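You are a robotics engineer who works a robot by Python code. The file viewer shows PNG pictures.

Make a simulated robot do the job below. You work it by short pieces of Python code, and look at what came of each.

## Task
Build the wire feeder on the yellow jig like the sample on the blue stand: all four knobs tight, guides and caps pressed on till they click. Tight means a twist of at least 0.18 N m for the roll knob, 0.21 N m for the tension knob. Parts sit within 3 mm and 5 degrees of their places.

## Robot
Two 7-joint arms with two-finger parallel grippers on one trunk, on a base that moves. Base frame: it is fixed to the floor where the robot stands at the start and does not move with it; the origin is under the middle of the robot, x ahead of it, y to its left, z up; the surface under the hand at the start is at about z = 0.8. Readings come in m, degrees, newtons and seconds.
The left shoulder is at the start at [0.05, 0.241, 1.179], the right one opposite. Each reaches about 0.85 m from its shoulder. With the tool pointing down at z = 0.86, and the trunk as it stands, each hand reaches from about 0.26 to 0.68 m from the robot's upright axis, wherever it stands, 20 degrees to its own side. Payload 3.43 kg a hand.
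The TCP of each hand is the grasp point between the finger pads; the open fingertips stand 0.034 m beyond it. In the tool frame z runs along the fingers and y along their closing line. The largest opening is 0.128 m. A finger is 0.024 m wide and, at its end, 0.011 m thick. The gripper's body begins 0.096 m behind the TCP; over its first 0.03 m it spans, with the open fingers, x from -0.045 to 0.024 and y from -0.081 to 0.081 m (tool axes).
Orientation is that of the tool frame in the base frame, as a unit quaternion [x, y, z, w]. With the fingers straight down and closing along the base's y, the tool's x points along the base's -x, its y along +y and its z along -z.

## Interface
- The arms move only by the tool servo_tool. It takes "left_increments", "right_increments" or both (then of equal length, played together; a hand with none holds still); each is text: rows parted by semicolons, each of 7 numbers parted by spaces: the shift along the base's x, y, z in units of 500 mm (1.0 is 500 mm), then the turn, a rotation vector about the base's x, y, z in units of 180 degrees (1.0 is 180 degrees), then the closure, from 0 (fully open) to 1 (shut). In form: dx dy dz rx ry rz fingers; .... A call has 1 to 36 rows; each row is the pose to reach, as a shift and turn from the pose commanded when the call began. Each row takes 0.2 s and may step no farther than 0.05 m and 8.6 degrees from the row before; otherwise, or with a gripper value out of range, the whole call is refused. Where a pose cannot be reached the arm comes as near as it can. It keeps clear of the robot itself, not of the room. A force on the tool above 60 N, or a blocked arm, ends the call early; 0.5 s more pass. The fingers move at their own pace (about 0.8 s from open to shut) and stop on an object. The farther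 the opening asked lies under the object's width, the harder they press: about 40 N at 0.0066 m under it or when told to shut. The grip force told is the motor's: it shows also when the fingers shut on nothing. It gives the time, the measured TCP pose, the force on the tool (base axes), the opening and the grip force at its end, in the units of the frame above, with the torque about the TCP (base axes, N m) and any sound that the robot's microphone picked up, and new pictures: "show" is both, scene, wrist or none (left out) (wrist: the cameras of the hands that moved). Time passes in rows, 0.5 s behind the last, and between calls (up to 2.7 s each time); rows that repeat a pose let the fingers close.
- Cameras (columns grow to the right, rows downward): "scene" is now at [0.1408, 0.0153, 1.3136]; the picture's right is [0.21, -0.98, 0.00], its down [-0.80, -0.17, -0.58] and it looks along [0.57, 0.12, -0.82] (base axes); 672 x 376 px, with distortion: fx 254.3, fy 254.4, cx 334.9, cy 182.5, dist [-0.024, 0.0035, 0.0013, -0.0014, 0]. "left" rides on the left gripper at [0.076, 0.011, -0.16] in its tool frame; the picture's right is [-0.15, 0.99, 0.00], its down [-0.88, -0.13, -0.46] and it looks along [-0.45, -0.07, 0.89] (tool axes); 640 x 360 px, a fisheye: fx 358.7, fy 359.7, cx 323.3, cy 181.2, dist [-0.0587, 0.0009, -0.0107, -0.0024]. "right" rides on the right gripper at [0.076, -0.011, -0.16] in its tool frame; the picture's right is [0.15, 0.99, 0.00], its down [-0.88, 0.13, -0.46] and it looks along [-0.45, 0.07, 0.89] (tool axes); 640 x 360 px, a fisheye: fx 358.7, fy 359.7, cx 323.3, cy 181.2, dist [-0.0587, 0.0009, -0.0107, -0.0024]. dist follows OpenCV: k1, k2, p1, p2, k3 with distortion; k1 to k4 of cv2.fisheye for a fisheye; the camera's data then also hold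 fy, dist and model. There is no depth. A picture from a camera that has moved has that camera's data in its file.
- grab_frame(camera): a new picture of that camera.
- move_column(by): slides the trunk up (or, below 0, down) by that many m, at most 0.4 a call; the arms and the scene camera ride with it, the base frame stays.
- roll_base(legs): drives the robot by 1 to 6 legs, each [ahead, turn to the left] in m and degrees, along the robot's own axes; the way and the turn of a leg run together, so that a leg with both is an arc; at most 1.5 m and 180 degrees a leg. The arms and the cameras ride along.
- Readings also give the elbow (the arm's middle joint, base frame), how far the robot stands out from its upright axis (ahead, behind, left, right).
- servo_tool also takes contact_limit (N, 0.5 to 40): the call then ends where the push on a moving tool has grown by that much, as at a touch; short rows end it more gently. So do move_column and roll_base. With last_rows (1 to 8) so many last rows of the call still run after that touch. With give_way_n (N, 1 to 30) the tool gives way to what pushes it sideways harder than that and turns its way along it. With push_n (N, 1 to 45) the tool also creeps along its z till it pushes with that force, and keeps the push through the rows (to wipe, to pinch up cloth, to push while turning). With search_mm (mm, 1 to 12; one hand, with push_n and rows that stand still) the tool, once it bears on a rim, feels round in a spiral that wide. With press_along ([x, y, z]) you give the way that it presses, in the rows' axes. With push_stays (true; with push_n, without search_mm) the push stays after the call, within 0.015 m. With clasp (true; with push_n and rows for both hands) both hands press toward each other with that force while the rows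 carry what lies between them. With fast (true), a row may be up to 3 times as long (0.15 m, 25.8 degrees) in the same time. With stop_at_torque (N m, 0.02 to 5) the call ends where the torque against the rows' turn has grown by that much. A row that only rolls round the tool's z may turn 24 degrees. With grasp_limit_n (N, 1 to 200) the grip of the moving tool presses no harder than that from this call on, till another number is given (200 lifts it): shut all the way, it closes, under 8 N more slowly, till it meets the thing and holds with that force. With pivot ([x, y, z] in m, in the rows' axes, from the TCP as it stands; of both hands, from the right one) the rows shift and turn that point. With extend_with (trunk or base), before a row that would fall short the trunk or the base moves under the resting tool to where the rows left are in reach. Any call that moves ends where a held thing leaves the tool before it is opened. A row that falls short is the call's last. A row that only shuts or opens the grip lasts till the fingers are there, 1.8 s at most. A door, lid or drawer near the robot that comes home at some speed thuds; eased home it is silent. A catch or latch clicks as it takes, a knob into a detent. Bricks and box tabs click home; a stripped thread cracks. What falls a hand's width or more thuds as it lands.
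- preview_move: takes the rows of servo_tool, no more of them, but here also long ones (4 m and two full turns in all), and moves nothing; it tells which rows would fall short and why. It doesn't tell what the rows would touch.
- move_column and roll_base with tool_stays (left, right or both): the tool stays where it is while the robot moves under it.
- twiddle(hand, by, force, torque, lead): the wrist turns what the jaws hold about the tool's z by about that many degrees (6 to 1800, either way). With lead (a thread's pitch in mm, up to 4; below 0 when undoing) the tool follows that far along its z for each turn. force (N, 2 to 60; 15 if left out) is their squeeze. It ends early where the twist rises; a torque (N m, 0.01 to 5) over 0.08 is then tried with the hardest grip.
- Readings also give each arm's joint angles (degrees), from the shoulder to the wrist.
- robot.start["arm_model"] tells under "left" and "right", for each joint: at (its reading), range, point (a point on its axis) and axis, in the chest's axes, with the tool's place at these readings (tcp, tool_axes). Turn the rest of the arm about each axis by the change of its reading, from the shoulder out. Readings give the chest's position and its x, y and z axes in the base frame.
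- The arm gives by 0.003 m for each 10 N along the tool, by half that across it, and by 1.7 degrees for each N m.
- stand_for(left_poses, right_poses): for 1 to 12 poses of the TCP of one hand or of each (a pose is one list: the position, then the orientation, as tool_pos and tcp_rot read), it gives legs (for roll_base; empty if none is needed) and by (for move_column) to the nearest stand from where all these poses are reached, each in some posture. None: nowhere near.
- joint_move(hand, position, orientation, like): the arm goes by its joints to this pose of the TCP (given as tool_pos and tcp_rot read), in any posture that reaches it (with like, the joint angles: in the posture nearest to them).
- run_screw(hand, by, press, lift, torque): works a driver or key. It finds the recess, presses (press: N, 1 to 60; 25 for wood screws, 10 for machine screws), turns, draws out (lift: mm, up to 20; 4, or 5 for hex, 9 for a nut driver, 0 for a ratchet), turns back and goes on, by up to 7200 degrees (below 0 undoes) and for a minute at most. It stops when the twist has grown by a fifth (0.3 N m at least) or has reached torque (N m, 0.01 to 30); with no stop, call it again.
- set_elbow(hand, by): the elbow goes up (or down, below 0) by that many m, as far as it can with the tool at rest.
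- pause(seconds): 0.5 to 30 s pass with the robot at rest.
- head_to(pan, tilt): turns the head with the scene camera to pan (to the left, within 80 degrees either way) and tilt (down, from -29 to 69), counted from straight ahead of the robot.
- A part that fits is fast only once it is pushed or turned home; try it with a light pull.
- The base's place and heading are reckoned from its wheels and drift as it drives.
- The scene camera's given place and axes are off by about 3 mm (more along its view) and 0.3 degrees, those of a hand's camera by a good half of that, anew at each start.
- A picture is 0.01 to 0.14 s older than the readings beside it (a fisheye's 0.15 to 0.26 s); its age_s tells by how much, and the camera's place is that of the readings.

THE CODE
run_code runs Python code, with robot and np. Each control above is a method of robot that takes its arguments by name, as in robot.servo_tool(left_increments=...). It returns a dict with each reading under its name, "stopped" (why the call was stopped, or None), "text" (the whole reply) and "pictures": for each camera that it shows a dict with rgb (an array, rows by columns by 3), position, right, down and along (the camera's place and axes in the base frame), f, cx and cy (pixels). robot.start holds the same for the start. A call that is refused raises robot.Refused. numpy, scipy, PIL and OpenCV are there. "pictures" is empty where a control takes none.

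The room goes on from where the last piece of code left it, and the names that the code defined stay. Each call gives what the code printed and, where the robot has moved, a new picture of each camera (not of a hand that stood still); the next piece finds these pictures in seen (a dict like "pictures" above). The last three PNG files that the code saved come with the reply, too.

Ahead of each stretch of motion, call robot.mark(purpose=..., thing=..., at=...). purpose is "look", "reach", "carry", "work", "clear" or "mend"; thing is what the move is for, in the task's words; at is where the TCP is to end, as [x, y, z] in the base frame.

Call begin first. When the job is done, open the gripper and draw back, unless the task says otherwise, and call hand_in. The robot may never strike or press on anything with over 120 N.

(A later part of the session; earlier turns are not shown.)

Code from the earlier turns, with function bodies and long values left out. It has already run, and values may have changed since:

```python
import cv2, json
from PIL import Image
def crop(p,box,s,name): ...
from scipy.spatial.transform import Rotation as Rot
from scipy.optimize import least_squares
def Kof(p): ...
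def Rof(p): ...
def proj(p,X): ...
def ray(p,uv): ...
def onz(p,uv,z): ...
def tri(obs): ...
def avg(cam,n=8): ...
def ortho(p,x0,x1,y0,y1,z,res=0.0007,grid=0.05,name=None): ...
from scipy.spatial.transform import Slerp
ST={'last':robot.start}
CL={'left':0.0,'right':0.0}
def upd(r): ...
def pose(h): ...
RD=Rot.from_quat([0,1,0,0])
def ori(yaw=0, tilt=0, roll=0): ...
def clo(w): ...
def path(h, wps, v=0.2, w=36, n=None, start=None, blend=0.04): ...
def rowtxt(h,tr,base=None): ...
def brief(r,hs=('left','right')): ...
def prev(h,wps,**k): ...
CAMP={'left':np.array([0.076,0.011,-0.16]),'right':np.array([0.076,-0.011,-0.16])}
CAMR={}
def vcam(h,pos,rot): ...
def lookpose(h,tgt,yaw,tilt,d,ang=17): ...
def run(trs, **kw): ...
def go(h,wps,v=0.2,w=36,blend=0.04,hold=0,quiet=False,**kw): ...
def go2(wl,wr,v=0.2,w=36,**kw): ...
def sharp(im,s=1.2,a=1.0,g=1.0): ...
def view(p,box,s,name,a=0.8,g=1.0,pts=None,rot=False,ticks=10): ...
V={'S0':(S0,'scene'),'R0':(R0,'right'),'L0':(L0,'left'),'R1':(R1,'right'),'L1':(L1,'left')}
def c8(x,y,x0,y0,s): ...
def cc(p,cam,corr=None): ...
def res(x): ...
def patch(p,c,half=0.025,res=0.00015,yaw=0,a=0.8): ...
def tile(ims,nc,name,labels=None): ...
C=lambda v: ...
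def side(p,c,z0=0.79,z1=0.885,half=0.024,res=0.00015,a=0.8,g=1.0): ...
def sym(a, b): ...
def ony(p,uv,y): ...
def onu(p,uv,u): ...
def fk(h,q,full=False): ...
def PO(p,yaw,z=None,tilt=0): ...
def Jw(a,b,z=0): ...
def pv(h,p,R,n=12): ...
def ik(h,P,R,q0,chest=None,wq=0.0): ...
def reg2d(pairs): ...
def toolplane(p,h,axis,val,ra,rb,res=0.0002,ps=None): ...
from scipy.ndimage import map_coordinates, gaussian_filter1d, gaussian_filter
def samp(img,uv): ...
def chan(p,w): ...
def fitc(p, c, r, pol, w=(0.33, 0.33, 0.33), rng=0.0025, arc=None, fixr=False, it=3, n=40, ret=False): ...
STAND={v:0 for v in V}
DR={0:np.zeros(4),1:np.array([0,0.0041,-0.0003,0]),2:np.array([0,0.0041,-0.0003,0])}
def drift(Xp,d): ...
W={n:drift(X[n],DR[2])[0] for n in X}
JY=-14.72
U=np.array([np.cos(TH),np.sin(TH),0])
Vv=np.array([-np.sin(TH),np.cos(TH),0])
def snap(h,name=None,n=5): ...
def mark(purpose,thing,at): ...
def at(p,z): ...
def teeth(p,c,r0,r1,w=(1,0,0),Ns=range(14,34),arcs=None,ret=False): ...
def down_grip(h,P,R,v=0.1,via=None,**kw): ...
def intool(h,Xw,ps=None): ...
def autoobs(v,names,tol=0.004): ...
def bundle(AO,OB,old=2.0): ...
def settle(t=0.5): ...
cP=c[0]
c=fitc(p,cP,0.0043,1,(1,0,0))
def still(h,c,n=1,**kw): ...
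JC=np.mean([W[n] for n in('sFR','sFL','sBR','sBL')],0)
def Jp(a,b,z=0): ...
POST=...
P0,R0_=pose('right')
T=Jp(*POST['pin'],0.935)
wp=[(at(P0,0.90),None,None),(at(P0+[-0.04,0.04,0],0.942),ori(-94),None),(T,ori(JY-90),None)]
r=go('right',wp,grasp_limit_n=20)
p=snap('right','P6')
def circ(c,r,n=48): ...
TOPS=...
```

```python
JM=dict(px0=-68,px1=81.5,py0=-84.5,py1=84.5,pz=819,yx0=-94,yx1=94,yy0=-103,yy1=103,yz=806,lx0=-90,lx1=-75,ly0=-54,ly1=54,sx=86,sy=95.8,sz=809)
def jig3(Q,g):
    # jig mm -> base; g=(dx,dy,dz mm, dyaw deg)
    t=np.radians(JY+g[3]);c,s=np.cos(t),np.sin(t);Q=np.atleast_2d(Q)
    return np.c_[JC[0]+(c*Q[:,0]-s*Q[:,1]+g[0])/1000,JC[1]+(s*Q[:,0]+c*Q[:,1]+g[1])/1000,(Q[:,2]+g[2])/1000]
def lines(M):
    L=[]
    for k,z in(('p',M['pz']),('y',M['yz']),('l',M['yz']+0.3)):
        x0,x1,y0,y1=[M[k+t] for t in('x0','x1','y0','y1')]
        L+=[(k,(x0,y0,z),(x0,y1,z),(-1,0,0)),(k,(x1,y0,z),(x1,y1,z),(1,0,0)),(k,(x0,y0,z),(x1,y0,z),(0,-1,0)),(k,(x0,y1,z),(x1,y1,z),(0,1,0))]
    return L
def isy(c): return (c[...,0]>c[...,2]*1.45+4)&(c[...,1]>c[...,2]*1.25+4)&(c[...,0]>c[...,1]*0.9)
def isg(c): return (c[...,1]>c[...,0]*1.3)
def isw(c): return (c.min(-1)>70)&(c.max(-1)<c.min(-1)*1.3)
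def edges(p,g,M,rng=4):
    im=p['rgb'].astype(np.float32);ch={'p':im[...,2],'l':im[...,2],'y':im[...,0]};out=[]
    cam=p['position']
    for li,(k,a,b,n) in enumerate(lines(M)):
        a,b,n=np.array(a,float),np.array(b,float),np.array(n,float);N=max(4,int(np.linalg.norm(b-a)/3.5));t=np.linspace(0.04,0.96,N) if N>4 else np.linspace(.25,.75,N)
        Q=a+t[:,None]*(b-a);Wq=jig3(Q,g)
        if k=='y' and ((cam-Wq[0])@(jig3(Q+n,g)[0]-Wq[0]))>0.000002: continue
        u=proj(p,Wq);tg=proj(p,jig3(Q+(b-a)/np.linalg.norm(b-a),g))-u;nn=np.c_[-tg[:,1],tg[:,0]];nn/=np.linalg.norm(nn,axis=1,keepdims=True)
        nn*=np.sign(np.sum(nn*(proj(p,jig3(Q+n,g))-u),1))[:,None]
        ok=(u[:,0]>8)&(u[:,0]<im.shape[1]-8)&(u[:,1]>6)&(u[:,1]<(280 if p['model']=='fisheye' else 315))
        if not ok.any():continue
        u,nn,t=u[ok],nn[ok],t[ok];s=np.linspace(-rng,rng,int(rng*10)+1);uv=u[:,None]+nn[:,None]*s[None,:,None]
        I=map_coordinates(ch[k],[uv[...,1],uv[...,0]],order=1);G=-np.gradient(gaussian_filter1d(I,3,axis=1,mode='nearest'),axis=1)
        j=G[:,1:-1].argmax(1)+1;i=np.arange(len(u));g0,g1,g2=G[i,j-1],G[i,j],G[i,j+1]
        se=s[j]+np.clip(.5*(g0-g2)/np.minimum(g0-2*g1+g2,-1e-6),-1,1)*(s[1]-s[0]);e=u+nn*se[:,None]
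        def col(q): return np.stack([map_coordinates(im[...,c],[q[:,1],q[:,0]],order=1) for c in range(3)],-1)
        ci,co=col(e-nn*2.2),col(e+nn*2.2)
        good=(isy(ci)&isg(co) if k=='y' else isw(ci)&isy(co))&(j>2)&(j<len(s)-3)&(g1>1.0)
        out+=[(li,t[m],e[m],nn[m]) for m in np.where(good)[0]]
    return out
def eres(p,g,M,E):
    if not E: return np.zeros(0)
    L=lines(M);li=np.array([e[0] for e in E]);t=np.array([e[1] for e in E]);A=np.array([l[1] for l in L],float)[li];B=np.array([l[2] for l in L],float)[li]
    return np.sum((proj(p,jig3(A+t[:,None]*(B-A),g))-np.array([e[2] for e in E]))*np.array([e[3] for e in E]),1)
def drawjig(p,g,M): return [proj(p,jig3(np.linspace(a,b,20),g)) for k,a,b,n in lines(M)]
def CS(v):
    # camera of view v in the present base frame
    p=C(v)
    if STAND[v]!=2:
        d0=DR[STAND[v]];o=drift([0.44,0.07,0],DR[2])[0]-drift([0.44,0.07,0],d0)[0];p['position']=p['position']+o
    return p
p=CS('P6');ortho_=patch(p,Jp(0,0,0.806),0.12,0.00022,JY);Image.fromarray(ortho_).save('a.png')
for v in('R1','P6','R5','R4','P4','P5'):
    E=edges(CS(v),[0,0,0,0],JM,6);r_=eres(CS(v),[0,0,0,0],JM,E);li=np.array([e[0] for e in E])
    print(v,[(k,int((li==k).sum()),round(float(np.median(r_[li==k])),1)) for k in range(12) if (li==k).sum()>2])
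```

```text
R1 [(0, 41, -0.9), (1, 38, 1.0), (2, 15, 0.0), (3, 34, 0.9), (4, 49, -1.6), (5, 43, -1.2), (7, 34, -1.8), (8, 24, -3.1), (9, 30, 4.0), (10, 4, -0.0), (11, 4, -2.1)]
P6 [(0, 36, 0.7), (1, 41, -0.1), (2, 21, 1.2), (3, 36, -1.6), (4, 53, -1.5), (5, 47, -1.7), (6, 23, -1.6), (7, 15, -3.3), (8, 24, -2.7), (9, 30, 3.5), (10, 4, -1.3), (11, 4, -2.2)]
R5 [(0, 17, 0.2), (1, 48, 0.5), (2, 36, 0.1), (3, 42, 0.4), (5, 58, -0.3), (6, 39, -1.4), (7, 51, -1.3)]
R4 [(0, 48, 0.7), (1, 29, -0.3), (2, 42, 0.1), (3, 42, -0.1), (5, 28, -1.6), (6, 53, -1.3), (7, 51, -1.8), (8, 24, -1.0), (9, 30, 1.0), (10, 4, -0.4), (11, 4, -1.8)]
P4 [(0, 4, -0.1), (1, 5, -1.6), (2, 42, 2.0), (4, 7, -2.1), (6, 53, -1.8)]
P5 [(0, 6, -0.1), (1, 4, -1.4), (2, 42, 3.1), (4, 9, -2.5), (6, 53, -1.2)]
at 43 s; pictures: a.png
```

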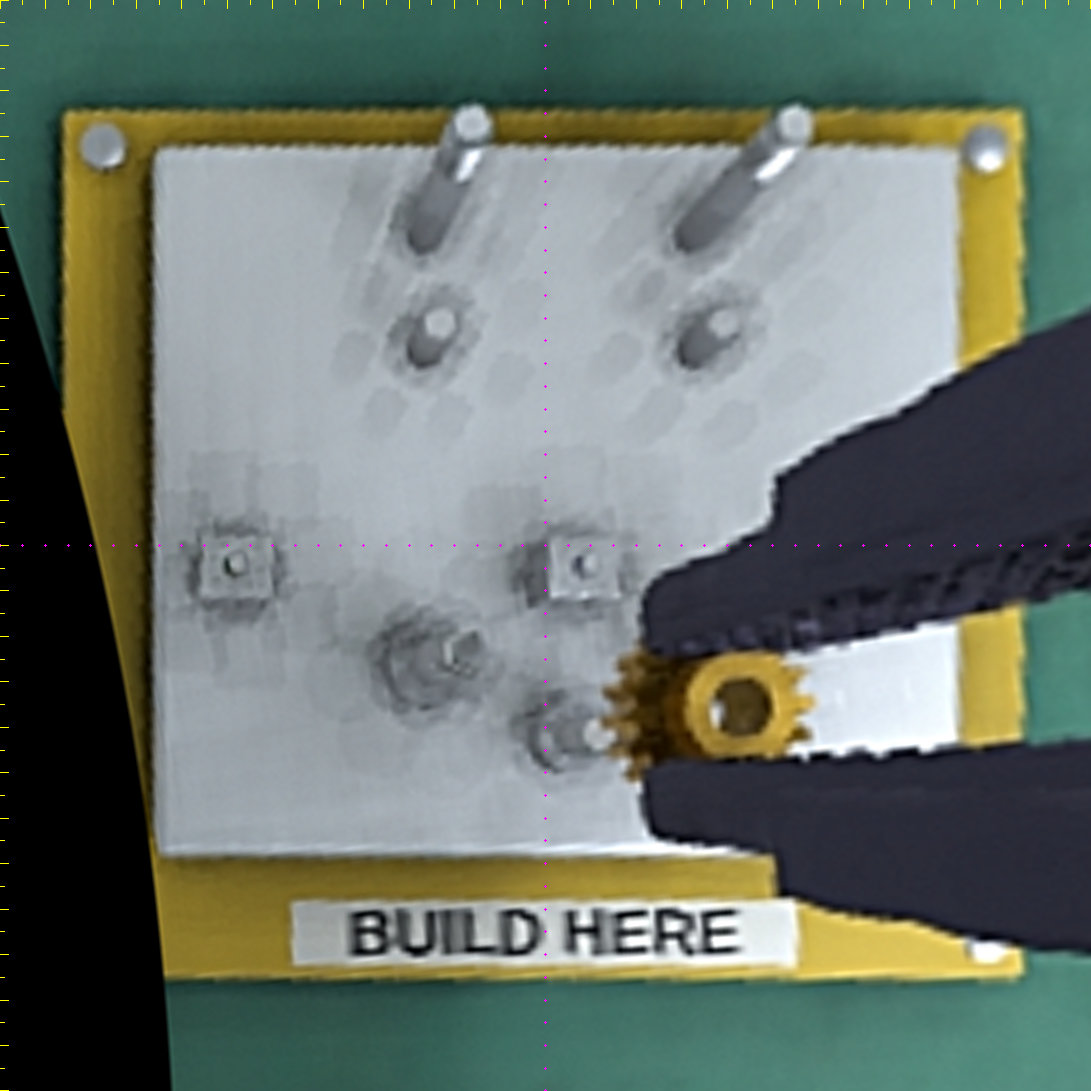

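```python
JM.update(yx0=-95.3,yx1=95.3,yy0=-105,yy1=105,lx0=-92.3,lx1=-78,ly0=-55.3,ly1=55.3)
vs=['R1','P6','R5','R4','P4','P5','R2','R0','L5','L4','L3']
G={v:np.zeros(4) for v in vs};keys=['px0','px1','py1','pz','yx1','yy1','lx0','lx1','ly1']
def mk(x):
    M=dict(JM);M.update(dict(zip(keys,x)))
    for a,b in(('py0','py1'),('yx0','yx1'),('yy0','yy1'),('ly0','ly1')):M[a]=-M[b]
    return M
CV={v:CS(v) for v in vs}
for it in range(2):
    EE={v:edges(CV[v],G[v],JM,3.5) for v in vs}
    def f(x):
        M=mk(x[:9]);o=[]
        for i,v in enumerate(vs):
            g=x[9+4*i:13+4*i];o+=[eres(CV[v],g,M,EE[v])/(0.3 if v[0]!='L' else 0.6),g/np.array([1,1,0.15,0.3])]
        return np.concatenate(o)
    s=least_squares(f,np.r_[[JM[k] for k in keys],np.concatenate([G[v] for v in vs])],loss='soft_l1')
    JM=mk(s.x[:9]);G={v:s.x[9+4*i:13+4*i] for i,v in enumerate(vs)}
print({k:round(float(v),2) for k,v in JM.items()})
for v in vs:
    r_=eres(CV[v],G[v],JM,EE[v]);li=np.array([e[0] for e in EE[v]])
    print(v,G[v].round(2),[(k,round(float(np.median(r_[li==k])),1)) for k in range(12) if (li==k).sum()>2])
def postgrid(vv,names,name,half=0.011):
    ims=[];lab=[]
    for v in vv:
        for n in names:
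            z,r_=TOPS[n];im=patch(CV[v],jig3([*POST[n],z*1000],G[v])[0],half,0.0001,JY,a=0.5)
            g=im.astype(np.float32);lo,hi=np.percentile(g[20:,20:],[2,99]);im=np.clip((g-lo)/(hi-lo)*255,0,255).astype(np.uint8)
            cv2.circle(im,(im.shape[0]//2,)*2,int(r_/0.0001),(255,0,255),1);ims.append(im);lab.append(n+' '+v)
    tile(ims,len(names),name,lab)
postgrid(['P6','R1','R5','R4'],['pin','drvR','drvL','pivR','pivL','studL'],'a.png')
postgrid(['P6','R1','R5','P5'],['studR','gR','gC','gL'],'b.png')
```

```text
{'px0': -68.1, 'px1': 82.07, 'py0': -84.92, 'py1': 84.92, 'pz': 816.8, 'yx0': -95.19, 'yx1': 95.19, 'yy0': -105.23, 'yy1': 105.23, 'yz': 806.0, 'lx0': -92.35, 'lx1': -77.78, 'ly0': -55.36, 'ly1': 55.36, 'sx': 86.0, 'sy': 95.8, 'sz': 809.0}
R1 [ 0.12  1.03  0.21 -0.06] [(0, -0.4), (1, -0.1), (2, 0.5), (3, 0.2), (4, 0.1), (5, -0.2), (7, 0.3), (8, 0.2), (9, 0.2), (10, 0.1), (11, -0.1)]
P6 [ 0.36  0.84  0.95 -0.01] [(0, 0.6), (1, -0.0), (2, 0.0), (3, -0.1), (4, -0.1), (5, 0.0), (6, 0.1), (7, 0.2), (8, 0.0), (9, 0.4), (10, -0.5), (11, 0.4)]
R5 [-0.07  0.54 -1.78  0.03] [(0, 0.2), (1, -0.0), (2, 0.1), (3, -0.1), (5, 0.0), (6, -0.0), (7, 0.1)]
R4 [ 1.29  0.2  -0.05 -0.13] [(0, 0.0), (1, 0.1), (2, 0.0), (3, -0.0), (5, -0.0), (6, -0.0), (7, 0.0), (8, -0.1), (9, -0.1), (10, 0.1), (11, -0.2)]
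P4 [ 0.89  1.6   2.39 -0.05] [(0, 0.0), (1, -0.0), (2, 0.1), (4, -0.2), (6, -0.0)]
P5 [0.81 2.36 2.61 0.12] [(0, -0.1), (1, -0.1), (2, 0.0), (4, 0.0), (6, -0.0)]
R2 [ 1.37 -0.29  0.09 -0.01] [(0, -0.1), (1, 0.2), (2, -0.2), (3, -0.2), (5, 0.0), (7, 0.1), (8, -0.2), (9, -0.2), (10, 0.3), (11, -0.3)]
R0 [1.26 0.46 0.   0.03] [(0, -0.0), (1, 0.2), (2, -0.1), (3, -0.1), (5, -0.0), (7, 0.0), (8, -0.4), (9, -0.4), (10, 0.2), (11, -0.2)]
L5 [ 0.99 -1.56 -0.78  0.04] [(0, 0.1), (1, 0.1), (2, 0.1), (3, 0.1), (4, -0.2), (5, 0.1), (6, -0.0), (9, -0.4), (10, -0.0), (11, -0.4)]
L4 [ 0.13 -0.49 -0.21 -0.02] [(0, -0.0), (1, 0.2), (2, -0.0), (3, 0.0), (5, 0.1), (6, 0.1), (8, -0.1), (9, -0.5), (10, -0.2), (11, -0.2)]
L3 [ 0.28 -0.41  1.    0.01] [(0, 0.1), (1, 0.0), (2, -0.2), (3, -0.2), (5, -0.1), (6, -0.1), (7, -0.0), (8, -0.7), (9, -0.4), (10, -0.2), (11, -0.3)]
code36:28: RuntimeWarning: divide by zero encountered in divide
  g=im.astype(np.float32);lo,hi=np.percentile(g[20:,20:],[2,99]);im=np.clip((g-lo)/(hi-lo)*255,0,255).astype(np.uint8)
code36:28: RuntimeWarning: invalid value encountered in divide
  g=im.astype(np.float32);lo,hi=np.percentile(g[20:,20:],[2,99]);im=np.clip((g-lo)/(hi-lo)*255,0,255).astype(np.uint8)
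code36:28: RuntimeWarning: invalid value encountered in cast
  g=im.astype(np.float32);lo,hi=np.percentile(g[20:,20:],[2,99]);im=np.clip((g-lo)/(hi-lo)*255,0,255).astype(np.uint8)
at 43 s; pictures: a.png, b.png
```

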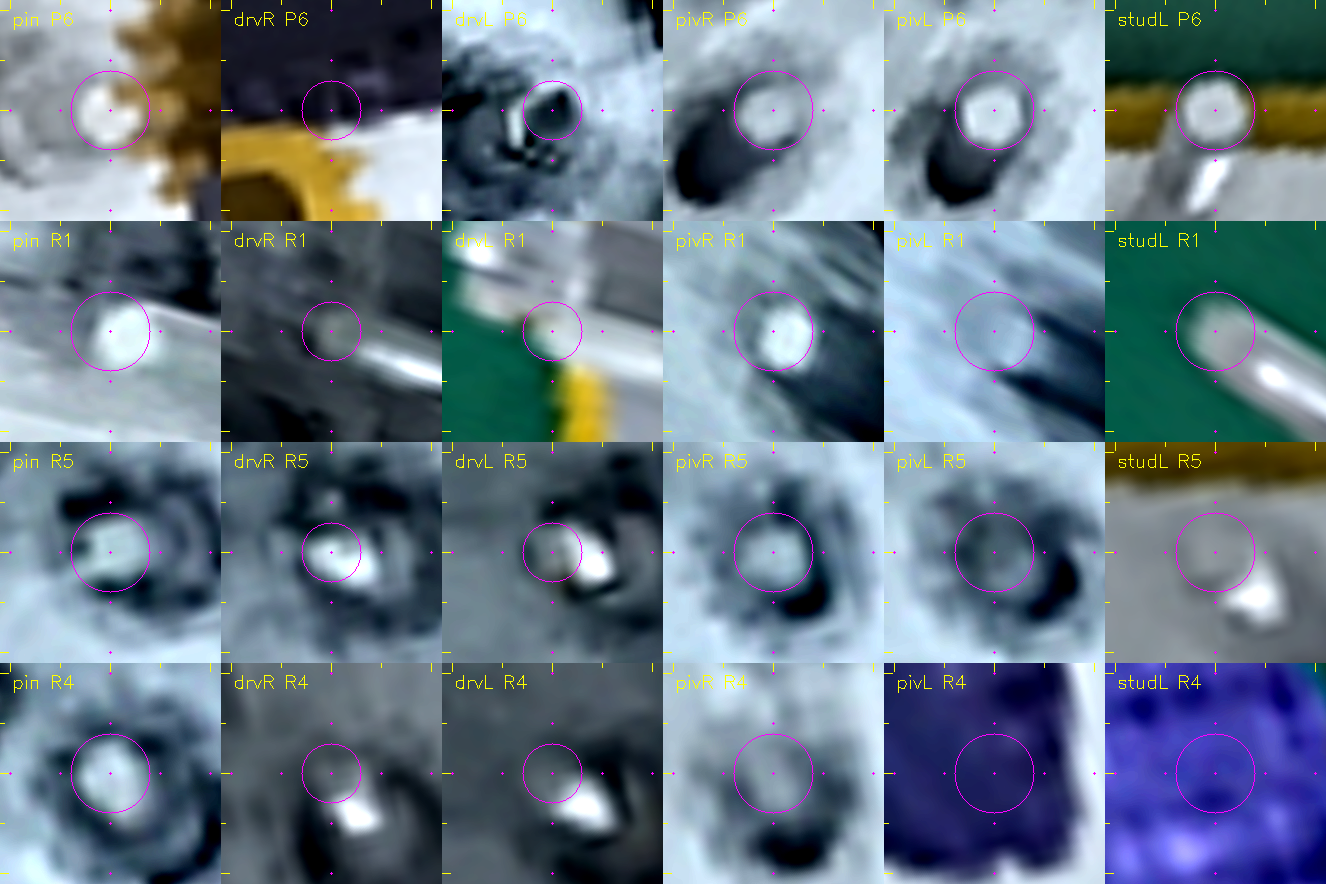

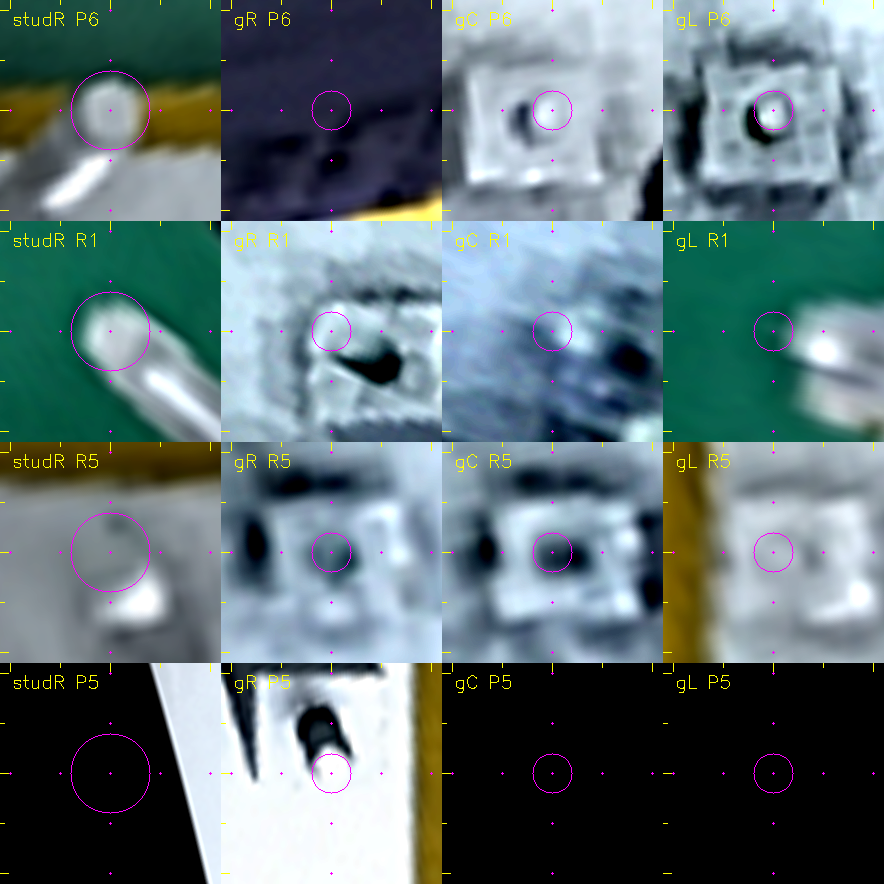

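```python
POST.update({'pin':(-42.9,0),'drvR':(-27.8,-28),'drvL':(-27.8,28),'idlR':(8.0,-28),'idlL':(8.0,28),'pivR':(38.05,-28),'pivL':(38.05,28),'studR':(62.2,-28),'studL':(62.2,28),'gC':(-9.9,0),'gR':(-9.9,-68),'gL':(-9.9,68)})
for n,z in(('pin',.846),('pivR',.836),('pivL',.836),('studR',.8655),('studL',.8655),('drvR',.8625),('drvL',.8625),('gC',.8417),('gR',.8417),('gL',.8417)):TOPS[n]=(z,TOPS[n][1])
G0={'right':np.array([0.4,0.8,0.5,0.]),'left':np.array([0.5,-0.8,0,0.])}
def reg(p,h,verbose=True):
    g=G0[h].copy()
    for rng in(6,3):
        E=edges(p,g,JM,rng)
        s=least_squares(lambda x:np.r_[eres(p,x,JM,E)/0.6,(x-G0[h])/np.array([1.5,1.5,0.4,0.06])],g,loss='soft_l1');g=s.x
    r_=eres(p,g,JM,E);li=np.array([e[0] for e in E])
    if verbose:print('reg',g.round(2),[(k,int((li==k).sum()),round(float(np.median(r_[li==k])),1)) for k in range(12) if (li==k).sum()>2])
    return g
def align(h,post,ztool,r,w=(.33,.33,.33),name=None,guess=(0,0),show='a.png',pol=1,arc=None,box=(230,20,480,230)):
    p=snap(h,name);g=reg(p,h);pp,rr=pose(h)
    c0=pp+rr.apply([guess[0],guess[1],ztool]);c,rad,e=fitc(p,c0,r,pol,w,rng=0.002,arc=arc,it=4)
    T=jig3([*POST[post],0],g)[0];d=(T-c);d[2]=0
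    print('bore in tool',(intool(h,c)*1000).round(2),'r %.2f e %.2f'%(rad*1000,e),'shift mm',(d*1000).round(2))
    if show:view(p,box,4,show,pts=[proj(p,circ(c,rad))]+[proj(p,circ(jig3([*POST[n],z*1000],g)[0],r_)) for n,(z,r_) in TOPS.items()])
    return p,g,c,d
p,g,c,d=align('right','pin',0.0269,0.0043,(1,0,0),show=None)
P0,_=pose('right')
r=go('right',[(at(P0+d,0.846+0.004+0.0463),ori(JY-90),None)],v=0.08);settle()
p,g,c,d=align('right','pin',0.0269,0.0043,(1,0,0),'P7')
```

```text
reg [ 0.37  0.83  0.96 -0.01] [(0, 37, 0.6), (1, 42, 0.0), (2, 21, 0.1), (3, 34, -0.1), (4, 54, -0.1), (5, 54, 0.0), (6, 22, 0.1), (7, 12, 0.1), (8, 31, 0.0), (9, 31, 0.4), (10, 4, -0.5), (11, 4, 0.4)]
bore in tool [-0.03 -0.16 26.9 ] r 4.25 e 0.10 shift mm [-0.99  1.75  0.  ]
t=44.6 stopped=None
 right pos [0.4112, 0.0782, 0.8953] ypr [-104.5   -0.    -0.2] F [0.5, 0.0, -0.6] M [-0.04, -0.02, 0.03] open 0.0149 grip 18.0 j [86.9, 26.9, -98.2, 137.7, -98.9, 85.6, 22.8] 
 chest z 1.1752 | right joints allow a turn about the tool's z of: [150.0, -190.0]
reg [ 0.36  1.2   1.67 -0.08] [(0, 31, 0.7), (1, 41, -0.0), (2, 20, -0.1), (3, 36, -0.1), (4, 54, -0.0), (5, 51, 0.1), (6, 21, 0.1), (7, 15, 0.1), (8, 31, 0.0), (9, 26, 0.5), (10, 4, -0.4), (11, 4, 0.5)]
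bore in tool [-0.88  1.06 26.9 ] r 4.19 e 0.10 shift mm [ 0.75 -0.19  0.  ]
at 45 s; pictures: scene, right, a.png
```

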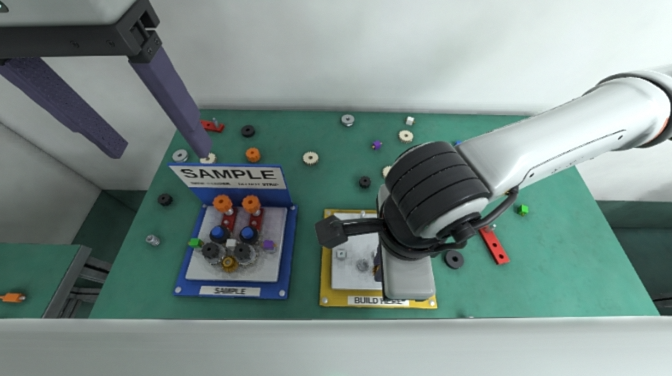

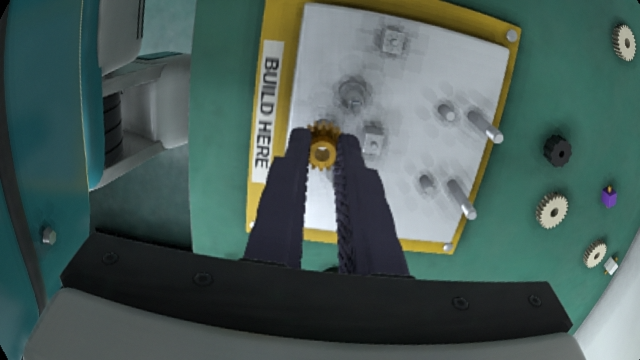

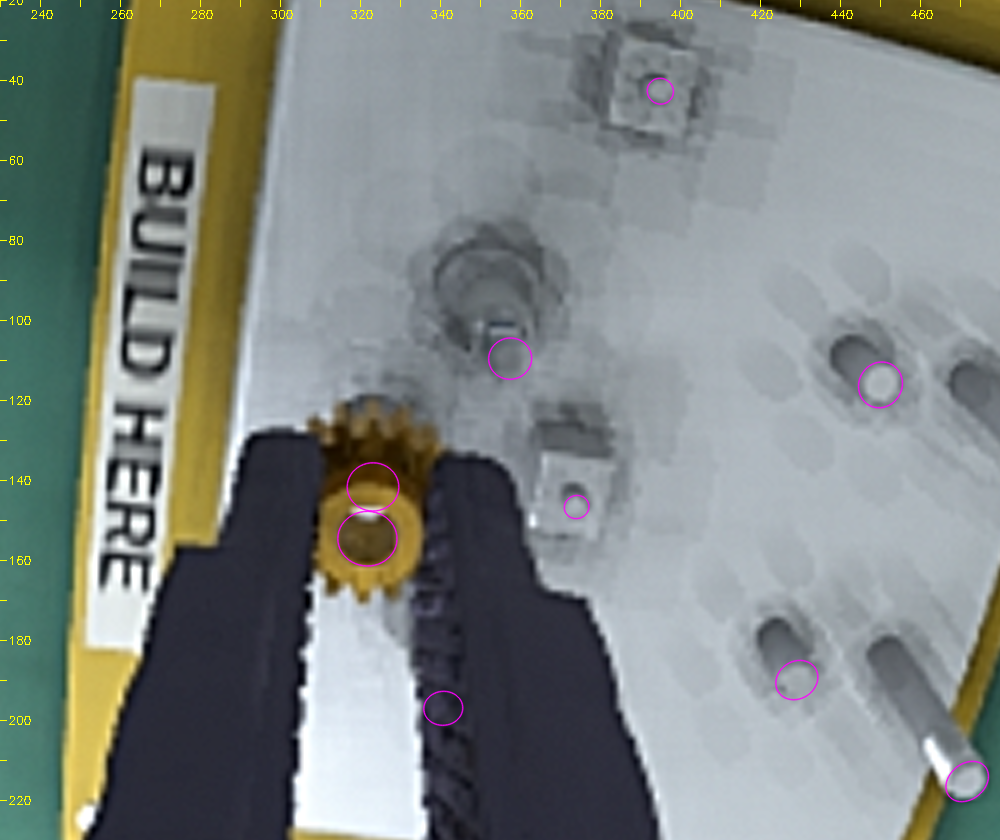

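```python
for v in('P1','P4','P5','P6','P7'):
    q=V[v][0];pp,rr=q['pose'];Rm=Rof(q)@rr.as_matrix()
    print(v,(rr.inv().apply(q['position']-pp)*1000).round(2),np.degrees(Rot.from_matrix(Rm@CAMR['right'].T).as_rotvec()).round(2),q['position'],q['age_s'])
for i in range(3):
    r=robot.grab_frame(camera='right');q=r['pictures']['right'];print(q['position'],q['along'],q['age_s'],r['taken'] if not isinstance(r['taken'],dict) else '')
r=settle();print(r['right_tool_pos'],r['right_tcp_rot'],r['right_joint angles'],fk('right',r['right_joint angles'])[0]@np.array(r['chest axes'])+r['chest position'])
q=robot.grab_frame(camera='right')['pictures']['right'];print(q['position'],q['along'])
```

```text
P1 [  75.27  -11.38 -161.54] [-0.21  0.21 -0.05] [ 0.6    -0.0301  1.0518] 0.201
P4 [  76.06  -11.33 -159.79] [-0.03  0.07 -0.12] [0.5575 0.0104 1.0268] 0.199
P5 [  76.86  -12.94 -160.59] [-0.07 -0.    0.02] [0.5564 0.0143 1.0067] 0.196
P6 [  76.05  -12.15 -159.49] [-0.15  0.01 -0.03] [0.4217 0.1514 1.0954] 0.205
P7 [  75.77  -10.82 -160.1 ] [-0.11  0.08 -0.2 ] [0.4201 0.1543 1.0556] 0.219
[0.4201 0.1543 1.0556] [-0.0513 -0.4523 -0.8904] 0.219 
[0.4201 0.1543 1.0556] [-0.0513 -0.4523 -0.8904] 0.219 
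[0.4201 0.1543 1.0556] [-0.0513 -0.4523 -0.8904] 0.219 
[0.4111, 0.0783, 0.8956] [0.791, 0.612, -0.001, -0.001] [87.0, 26.9, -98.2, 137.7, -98.8, 85.6, 22.8] [0.4115 0.0771 0.8952]
[0.4201 0.1543 1.0556] [-0.0512 -0.4524 -0.8904]
at 46 s; pictures: scene
```

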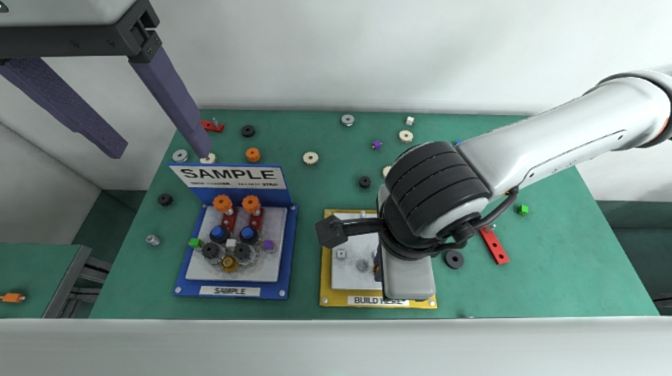

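```python
MS={'left':[],'right':[]}
def addmount(h,q,pp,rr):
    MS[h].append(np.r_[rr.inv().apply(q['position']-pp),Rot.from_matrix((Rof(q)@rr.as_matrix())@CAMR[h].T).as_rotvec()])
for v in('P1','P4','P5','P6','P7'): addmount('right',V[v][0],*V[v][0]['pose'])
def rawpose(h):
    r=ST['last']; return np.array(r[h+'_tool_pos'],float),Rot.from_quat(r[h+'_tcp_rot'])
for h in MS: addmount(h,robot.start['pictures'][h],np.array(robot.start[h+'_tool_pos']),Rot.from_quat(robot.start[h+'_tcp_rot']))
def mount(h):
    m=np.mean(MS[h],0);n=len(MS[h]);t=(m[:3]*n+CAMP[h]*4)/(n+4)
    return t,Rot.from_rotvec(m[3:]).as_matrix()@CAMR[h]
PC={}
def pose(h):
    key=(h,ST['last']['clock'])
    if key not in PC:
        q=robot.grab_frame(camera=h)['pictures'][h];pp,rr=rawpose(h)
        if not MS[h] or np.abs(rr.inv().apply(q['position']-pp)-MS[h][-1][:3]).max()>0.0004: addmount(h,q,pp,rr)
        t,Rm=mount(h);R=Rot.from_matrix(Rof(q).T@Rm);PC[key]=(q['position']-R.apply(t),R)
    return PC[key]
def ypr(R): return (R*RD.inv()).as_euler('ZYX',degrees=True).round(2)
def brief(r,hs=('left','right')):
    s='t=%.1f stopped=%s'%(r['clock'],(r['stopped'] or '')[:110])
    for h in hs:
        pp,R=pose(h)
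        s+='\n %s %s ypr %s (read %s) F %s M %s open %.4f grip %.1f j %s'%(h,pp.round(4),ypr(R),r[h+'_tool_pos'],r.get(h+'_mean force',r[h+'_contact_force']),r[h+'_moment'],r[h+'_opening'],r[h+'_finger_force'],np.round(r[h+'_joint angles']).astype(int).tolist())
    known=('clock','left_','right_','trunk travel','robot x','stands out','chest','head pan','stopped in row','left joints allow','right joints allow')
    ex=[l for l in r['text'].split('\n') if l.strip() and not l.startswith(known)]
    print(s,'chest %.3f'%r['chest position'][2],'|',' | '.join(ex))
print(pose('right')[0],ypr(pose('right')[1]))
p,g,c,d=align('right','pin',0.0269,0.0043,(1,0,0),show=None)
def slide(h,d,dz,step=0.003,first=0.001,R=None,**kw):
    # shift by d in the first row, then straight down by dz in short rows
    P0,R0=pose(h);R=R0 if R is None else R;n=int(np.ceil((dz-first)/step))
    zs=[first]+list(first+np.arange(1,n+1)*(dz-first)/n)
    r=run({h:[(P0+d-[0,0,z],R,CL[h]) for z in zs]},**kw);brief(r,(h,));return r
P0,_=pose('right')
r=slide('right',d,P0[2]-0.872,step=0.002,contact_limit=4)
```

```text
[0.4115 0.078  0.8956] [-104.65   -0.01   -0.12]
reg [ 0.39  1.13  1.54 -0.08] [(0, 31, 0.7), (1, 41, -0.0), (2, 20, -0.1), (3, 36, -0.1), (4, 54, -0.0), (5, 51, 0.1), (6, 21, 0.1), (7, 15, 0.1), (8, 31, 0.0), (9, 26, 0.5), (10, 4, -0.4), (11, 4, 0.4)]
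bore in tool [-0.66  0.58 26.9 ] r 4.19 e 0.09 shift mm [ 0.76 -0.3   0.  ]
t=48.6 stopped=stopped in row 13 (right hand): the force on the tool changed by as much as was asked; the commanded pose now 
 right [0.4113 0.077  0.8781] ypr [-104.61   -0.11   -0.03] (read [0.4116, 0.0781, 0.8768]) F [0.7, 0.7, 0.0] M [0.01, 0.0, 0.01] open 0.0149 grip 18.6 j [85, 27, -101, 137, -103, 85, 22] chest 1.175 |
at 49 s; pictures: scene, right
```

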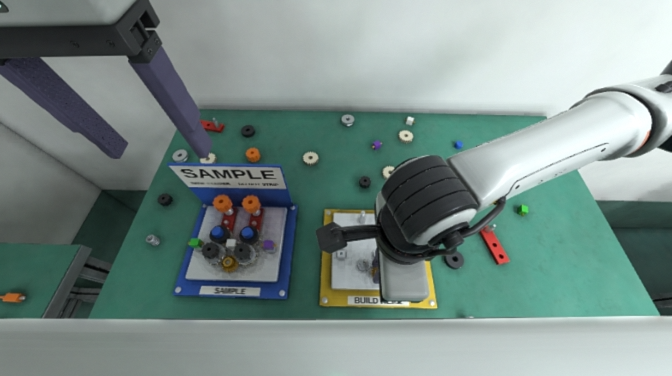

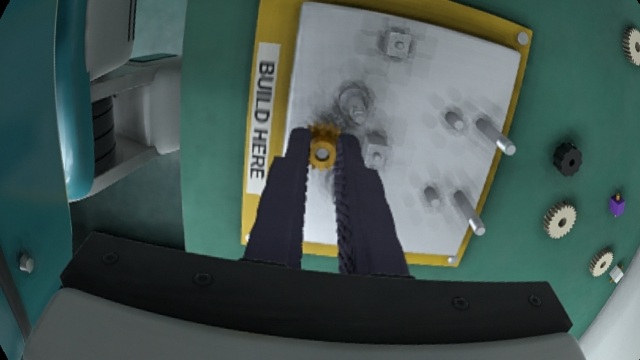

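```python
p,g,c,d=align('right','pin',0.0269,0.0043,(1,0,0),'P8',show=None,pol=-1)
view(p,(280,100,400,190),8,'b.png')
def release(h,w,up,nxt,v=0.2,wd=36,**kw):
    # open in place, rise straight by up, then flow on through nxt
    P0,R0=pose(h);c=clo(w);CL[h]=c
    tr=[(P0,R0,c)]*1+path(h,[(P0+[0,0,up],R0,None)]+nxt,v=v,w=wd,blend=0.02)
    while True:
        r=run({h:tr[:36]},**kw);tr=tr[36:]
        if not tr or r['stopped']:break
    brief(r,(h,));return r
def path(h,wps,v=0.2,w=36,n=None,start=None,blend=0.04):
    p0,r0=start if start is not None else pose(h)
    Ps=[p0];Rs=[r0];Cs=[CL[h]]
    for p,r,o in wps:
        Ps.append(np.array(p,float) if p is not None else Ps[-1]);Rs.append(r if r is not None else Rs[-1]);Cs.append(clo(o) if o is not None else Cs[-1])
    T=[0]
    for i in range(1,len(Ps)):
        T.append(T[-1]+max(np.linalg.norm(Ps[i]-Ps[i-1])/v,np.degrees((Rs[i]*Rs[i-1].inv()).magnitude())/w,1e-3))
    T=np.array(T);tot=T[-1];sl=Slerp(T,Rot.concatenate(Rs));Ps=np.array(Ps)
    acc=min(0.5,tot);D=tot+acc;N=n or max(2,int(np.ceil(D/0.2)));out=[]
    for k in range(1,N+1):
        t=k/N*D
        s=(t*t/(2*acc) if t<acc else (tot-(D-t)**2/(2*acc) if t>D-acc else t-acc/2)); s=min(max(s,0),tot)
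        b=min(blend/v,s,tot-s);ss=s+np.linspace(-b,b,9)
        pp=np.array([np.interp(ss,T,Ps[:,j]).mean() for j in range(3)])
        out.append((pp,sl(s),Cs[min(int(np.searchsorted(T,s)),len(Cs)-1)]))   # the opening steps at the start of its leg
    return out
```

```text
reg [-0.27 -0.14  2.63 -0.04] [(0, 30, 0.7), (1, 41, 0.0), (2, 20, -0.2), (3, 36, -0.2), (4, 54, 0.0), (5, 50, 0.1), (6, 22, -0.1), (7, 15, 0.1), (8, 31, 0.0), (9, 25, 0.7), (10, 4, -0.3), (11, 4, 0.4)]
bore in tool [ 0.02  0.59 26.9 ] r 2.99 e 0.05 shift mm [ 0.11 -1.21  0.  ]
at 49 s; pictures: b.png
```

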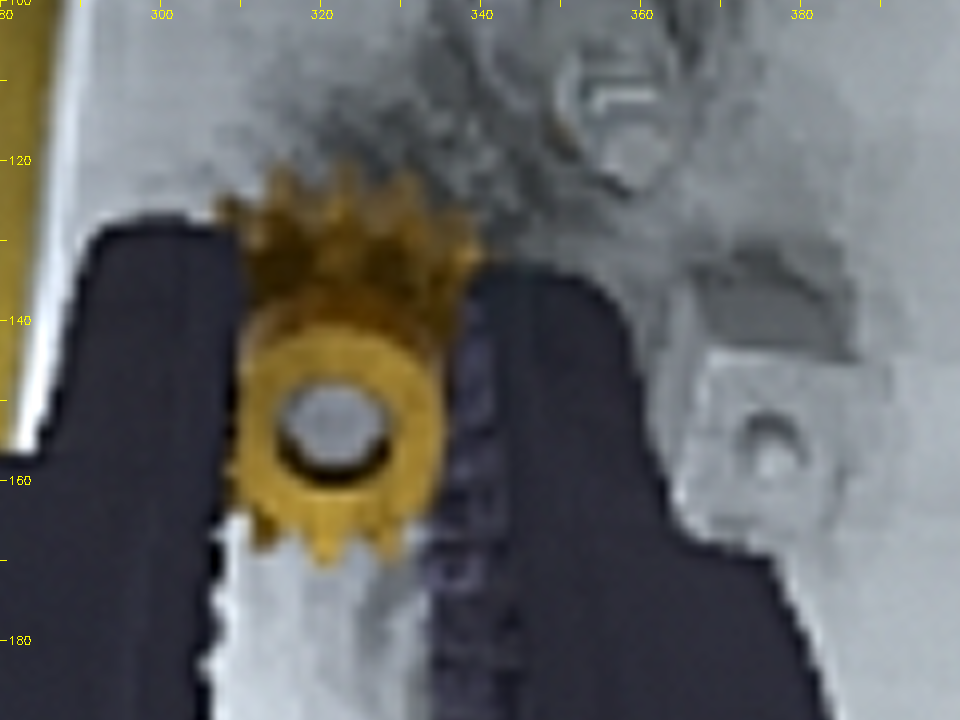

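```python
def pose(h):
    key=(h,ST['last']['clock'])
    if key not in PC:
        q=robot.grab_frame(camera=h)['pictures'][h];pp,rr=rawpose(h)
        if not MS[h] or np.abs(rr.inv().apply(q['position']-pp)-MS[h][-1][:3]).max()>0.0004: addmount(h,q,pp,rr)
        t,Rm=mount(h);R=Rot.from_matrix(Rof(q).T@Rm);P=q['position']-R.apply(t)
        PC[key]=((P+pp)/2,Rot.concatenate([R,rr]).mean())
    return PC[key]
def snap(h,name=None,n=5):
    p=avg(h,n)
    if h!='scene':
        pp,rr=pose(h);t,Rm=mount(h);p['pose']=(pp,rr);p['position']=pp+rr.apply(t)
        p['right'],p['down'],p['along']=Rm@rr.as_matrix().T
    if name: V[name]=(p,h);STAND[name]=2
    return cc(p,h)
PC.clear()
P0,_=pose('right')
mark('clear','pinion',at(P0,0.92))
gA=W['gearA']
r=release('right',0.028,0.05,[(at(gA,0.925),ori(-95.2),0.054),(at(gA,0.868),ori(-95.2),None)]) if False else None
# let go and rise, then on to the gear
r=release('right',0.028,0.045,[])
mark('reach','drive gear',at(gA,0.836))
pq=snap('right','P9');g=reg(pq,'right');cp=jig3([*POST['pin'],840],g)[0];print(fitc(pq,at(cp,0.8495),0.008,-1,(1,0,-1),rng=0.002),cp,teeth(pq,cp,0.0128,0.0142,(1,0,-1),[18]))
view(pq,(260,60,400,190),7,'a.png')
r=go('right',[(at(gA,0.915),ori(-95.2),0.054),(at(gA,0.868),ori(-95.2),None)]);settle()
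p=snap('right','P10');c=fitc(p,gA,0.0054,1);print(c,teeth(p,c[0],0.017,0.0185,Ns=[24]));gA=c[0]
```

```text
t=50.4 stopped=
 right [0.412  0.0784 0.9224] ypr [-104.56   -0.01   -0.15] (read [0.412, 0.0782, 0.9228]) F [0.1, -0.8, -0.5] M [0.0, 0.02, 0.01] open 0.0281 grip 0.1 j [90, 27, -94, 138, -93, 88, 23] chest 1.175 | 
reg [-0.39  1.36  2.02  0.  ] [(0, 28, 0.7), (1, 41, 0.0), (2, 24, -0.1), (3, 38, -0.2), (4, 41, -0.0), (5, 53, 0.1), (6, 26, -0.2), (7, 15, 0.1), (8, 30, 0.0), (9, 23, 0.4), (11, 4, 0.3)]
(array([0.4118, 0.0756, 0.8495]), np.float64(0.009383664287464092), np.float64(0.5400348776011619)) [0.4118 0.0771 0.842 ] (18, 19.9, np.float64(4.6))
t=52.8 stopped=
 right [ 0.6282 -0.0298  0.8652] ypr [-95.46   0.07   0.02] (read [0.6289, -0.0301, 0.8645]) F [-0.1, 0.3, -0.5] M [-0.01, 0.0, 0.01] open 0.0542 grip 0.1 j [84, 32, -96, 93, -96, 82, -36] chest 1.179 | 
(array([ 0.6291, -0.0289,  0.81  ]), np.float64(0.0052381188202490735), np.float64(0.10924989988507705)) (24, 2.45, np.float64(24.9))
at 53 s; pictures: scene, right, a.png
```

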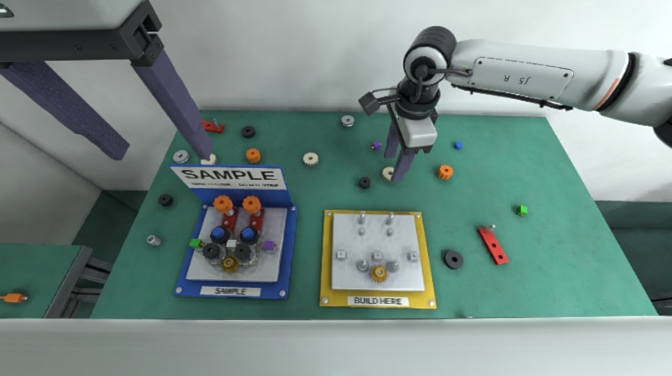

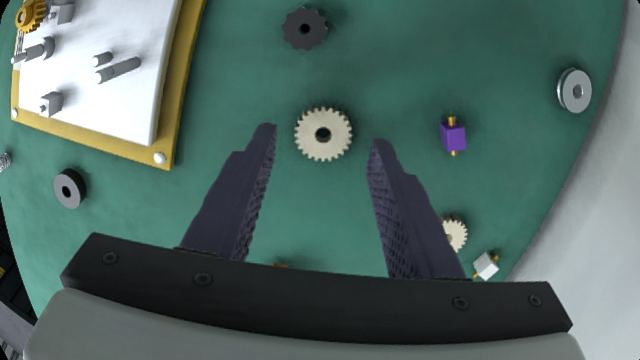

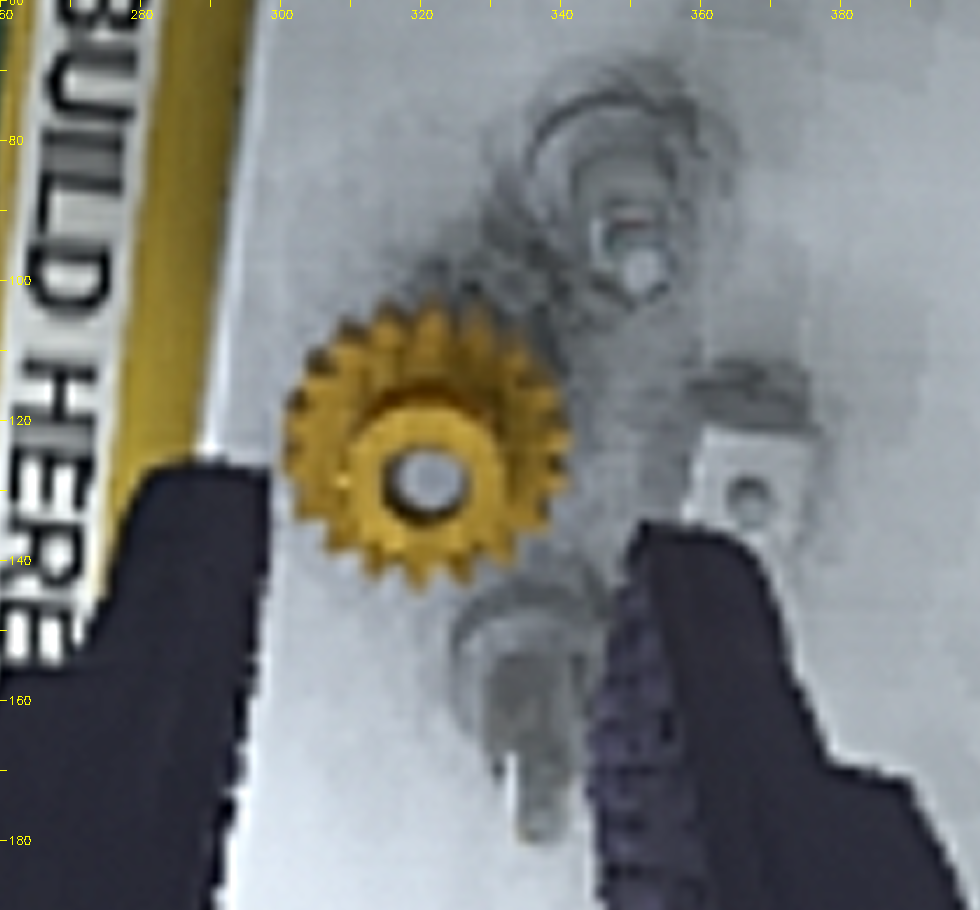

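```python
def grip(h,P,R,v=0.06,lim=6):
    r=go(h,[(P,R,None)],v=v,quiet=True);pp,_=pose(h)
    if abs(pp[2]-P[2])>0.0016 or np.linalg.norm(pp[:2]-P[:2])>0.003 or r['stopped']:
        brief(r,(h,));print('off target, not closing');return r
    return still(h,1.0,grasp_limit_n=lim)
r=grip('right',at(gA,0.836),ori(-95.05))
zA=pose('right')[0][2]
p=snap('right','P11');c=fitc(p,gA,0.0054,1);print(c,intool('right',c[0]),teeth(p,c[0],0.017,0.0185,Ns=[24],arcs=[(50,120),(230,300)]))
pq=C('P9');g=reg(pq,'right');cp=jig3([*POST['pin'],839],g)[0]
tile([patch(pq,cp,0.018,0.00008,JY),patch(C('P8'),jig3([*POST['pin'],839],reg(C('P8'),'right'))[0],0.018,0.00008,JY),patch(p,c[0],0.0225,0.0001,JY)],3,'a.png')
for dz in(-1,0,1):print(teeth(pq,cp+[0,0,dz/1000],0.0128,0.0142,(1,0,-1),[18],arcs=[(190,330)]),teeth(pq,cp+[0,0,dz/1000],0.0128,0.0142,(1,0,0),[18],arcs=[(20,150)]))
```

```text
t=54.6 stopped=
 right [ 0.6301 -0.0286  0.838 ] ypr [-95.07   0.12   0.19] (read [0.63, -0.0281, 0.8381]) F [0.5, -0.6, 0.6] M [-0.02, 0.03, -0.02] open 0.0542 grip 0.1 j [81, 31, -97, 91, -98, 79, -36] chest 1.179 | 
off target, not closing
(array([ 0.629 , -0.0281,  0.81  ]), np.float64(0.005290504436775764), np.float64(0.11096344540475729)) [ 0.0003 -0.0012  0.028 ] (24, 2.43, np.float64(18.9))
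reg [-0.39  1.36  2.02  0.  ] [(0, 28, 0.7), (1, 41, 0.0), (2, 24, -0.1), (3, 38, -0.2), (4, 41, -0.0), (5, 53, 0.1), (6, 26, -0.2), (7, 15, 0.1), (8, 30, 0.0), (9, 23, 0.4), (11, 4, 0.3)]
reg [-0.27 -0.14  2.63 -0.04] [(0, 30, 0.7), (1, 41, 0.0), (2, 20, -0.2), (3, 36, -0.2), (4, 54, 0.0), (5, 50, 0.1), (6, 22, -0.1), (7, 15, 0.1), (8, 31, 0.0), (9, 25, 0.7), (10, 4, -0.3), (11, 4, 0.4)]
(18, 18.21, np.float64(9.7)) (18, 2.69, np.float64(8.6))
(18, 18.18, np.float64(9.3)) (18, 2.38, np.float64(8.1))
(18, 18.05, np.float64(8.1)) (18, 2.19, np.float64(6.9))
at 55 s; pictures: scene, right, a.png
```

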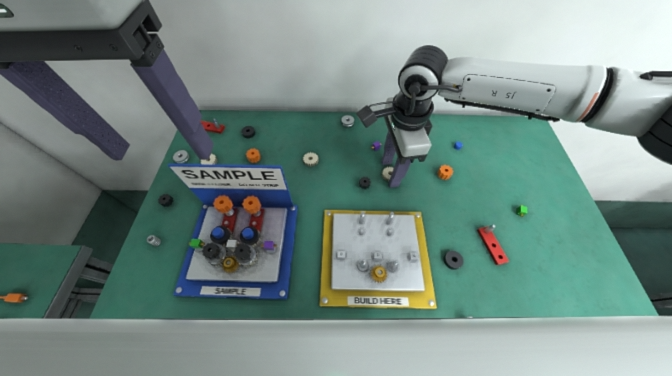

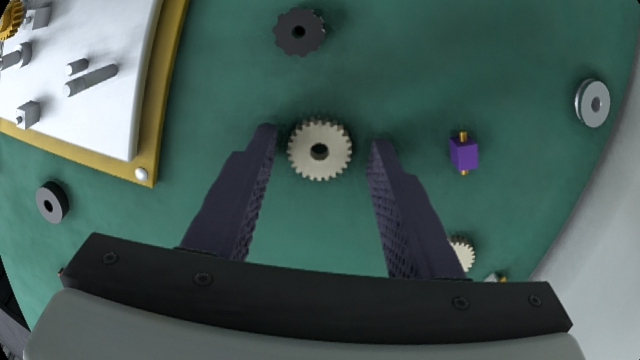

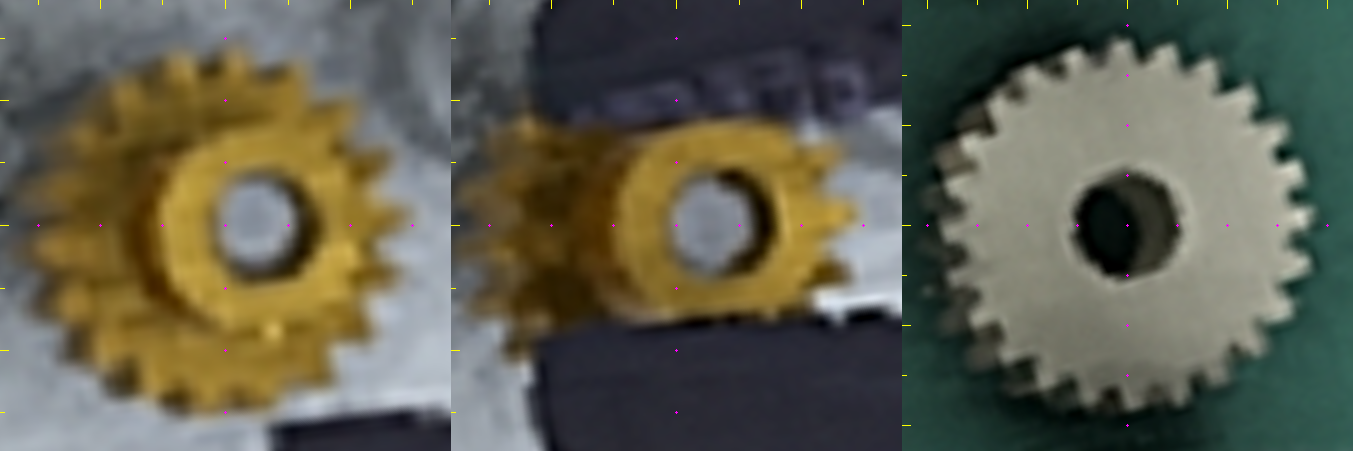

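```python
r=still('right',1.0,grasp_limit_n=6)
zA=0.8375
P0,R0_=pose('right');YW=-103.85
T=Jp(*POST['drvR'],0.8625+0.006+0.0375)
mark('carry','drive gear',at(T,0.868))
r=go('right',[(at(P0,0.90),None,None),(at(P0+[-0.04,0.02,0],0.928),None,None),(at(T,0.928),ori(YW),None),(T,ori(YW),None)],grasp_limit_n=20,blend=0.025);settle()
p,g,c,d=align('right','drvR',zA-0.810,0.0054,name='P12')
print(teeth(p,c,0.017,0.0185,Ns=[24],arcs=[(45,105),(225,285)]))
```

```text
t=57.6 stopped=
 right [ 0.6306 -0.0286  0.838 ] ypr [-95.07   0.13   0.19] (read [0.6304, -0.0281, 0.8381]) F [0.09, -0.03, 0.16] M [0.01, 0.0, 0.05] open 0.0329 grip 7.8 j [81, 30, -97, 91, -98, 79, -37] chest 1.179 | 
t=60.3 stopped=
 right [0.4195 0.0458 0.9056] ypr [-103.43   -0.15   -0.22] (read [0.4191, 0.046, 0.9057]) F [-0.8, 0.1, 0.0] M [-0.01, 0.04, -0.02] open 0.0325 grip 18.9 j [88, 34, -97, 139, -96, 86, 15] chest 1.176 | 
reg [-0.25  1.37  0.68 -0.05] [(0, 33, 0.7), (1, 42, -0.0), (2, 22, 0.1), (4, 45, -0.0), (5, 52, 0.0), (6, 23, 0.1), (8, 30, -0.1), (9, 30, 0.5), (10, 4, -0.3)]
bore in tool [ 0.38  0.66 27.5 ] r 5.43 e 0.10 shift mm [ 0.07 -0.41  0.  ]
(24, 3.26, np.float64(0.4))
at 61 s; pictures: scene, right, a.png
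```

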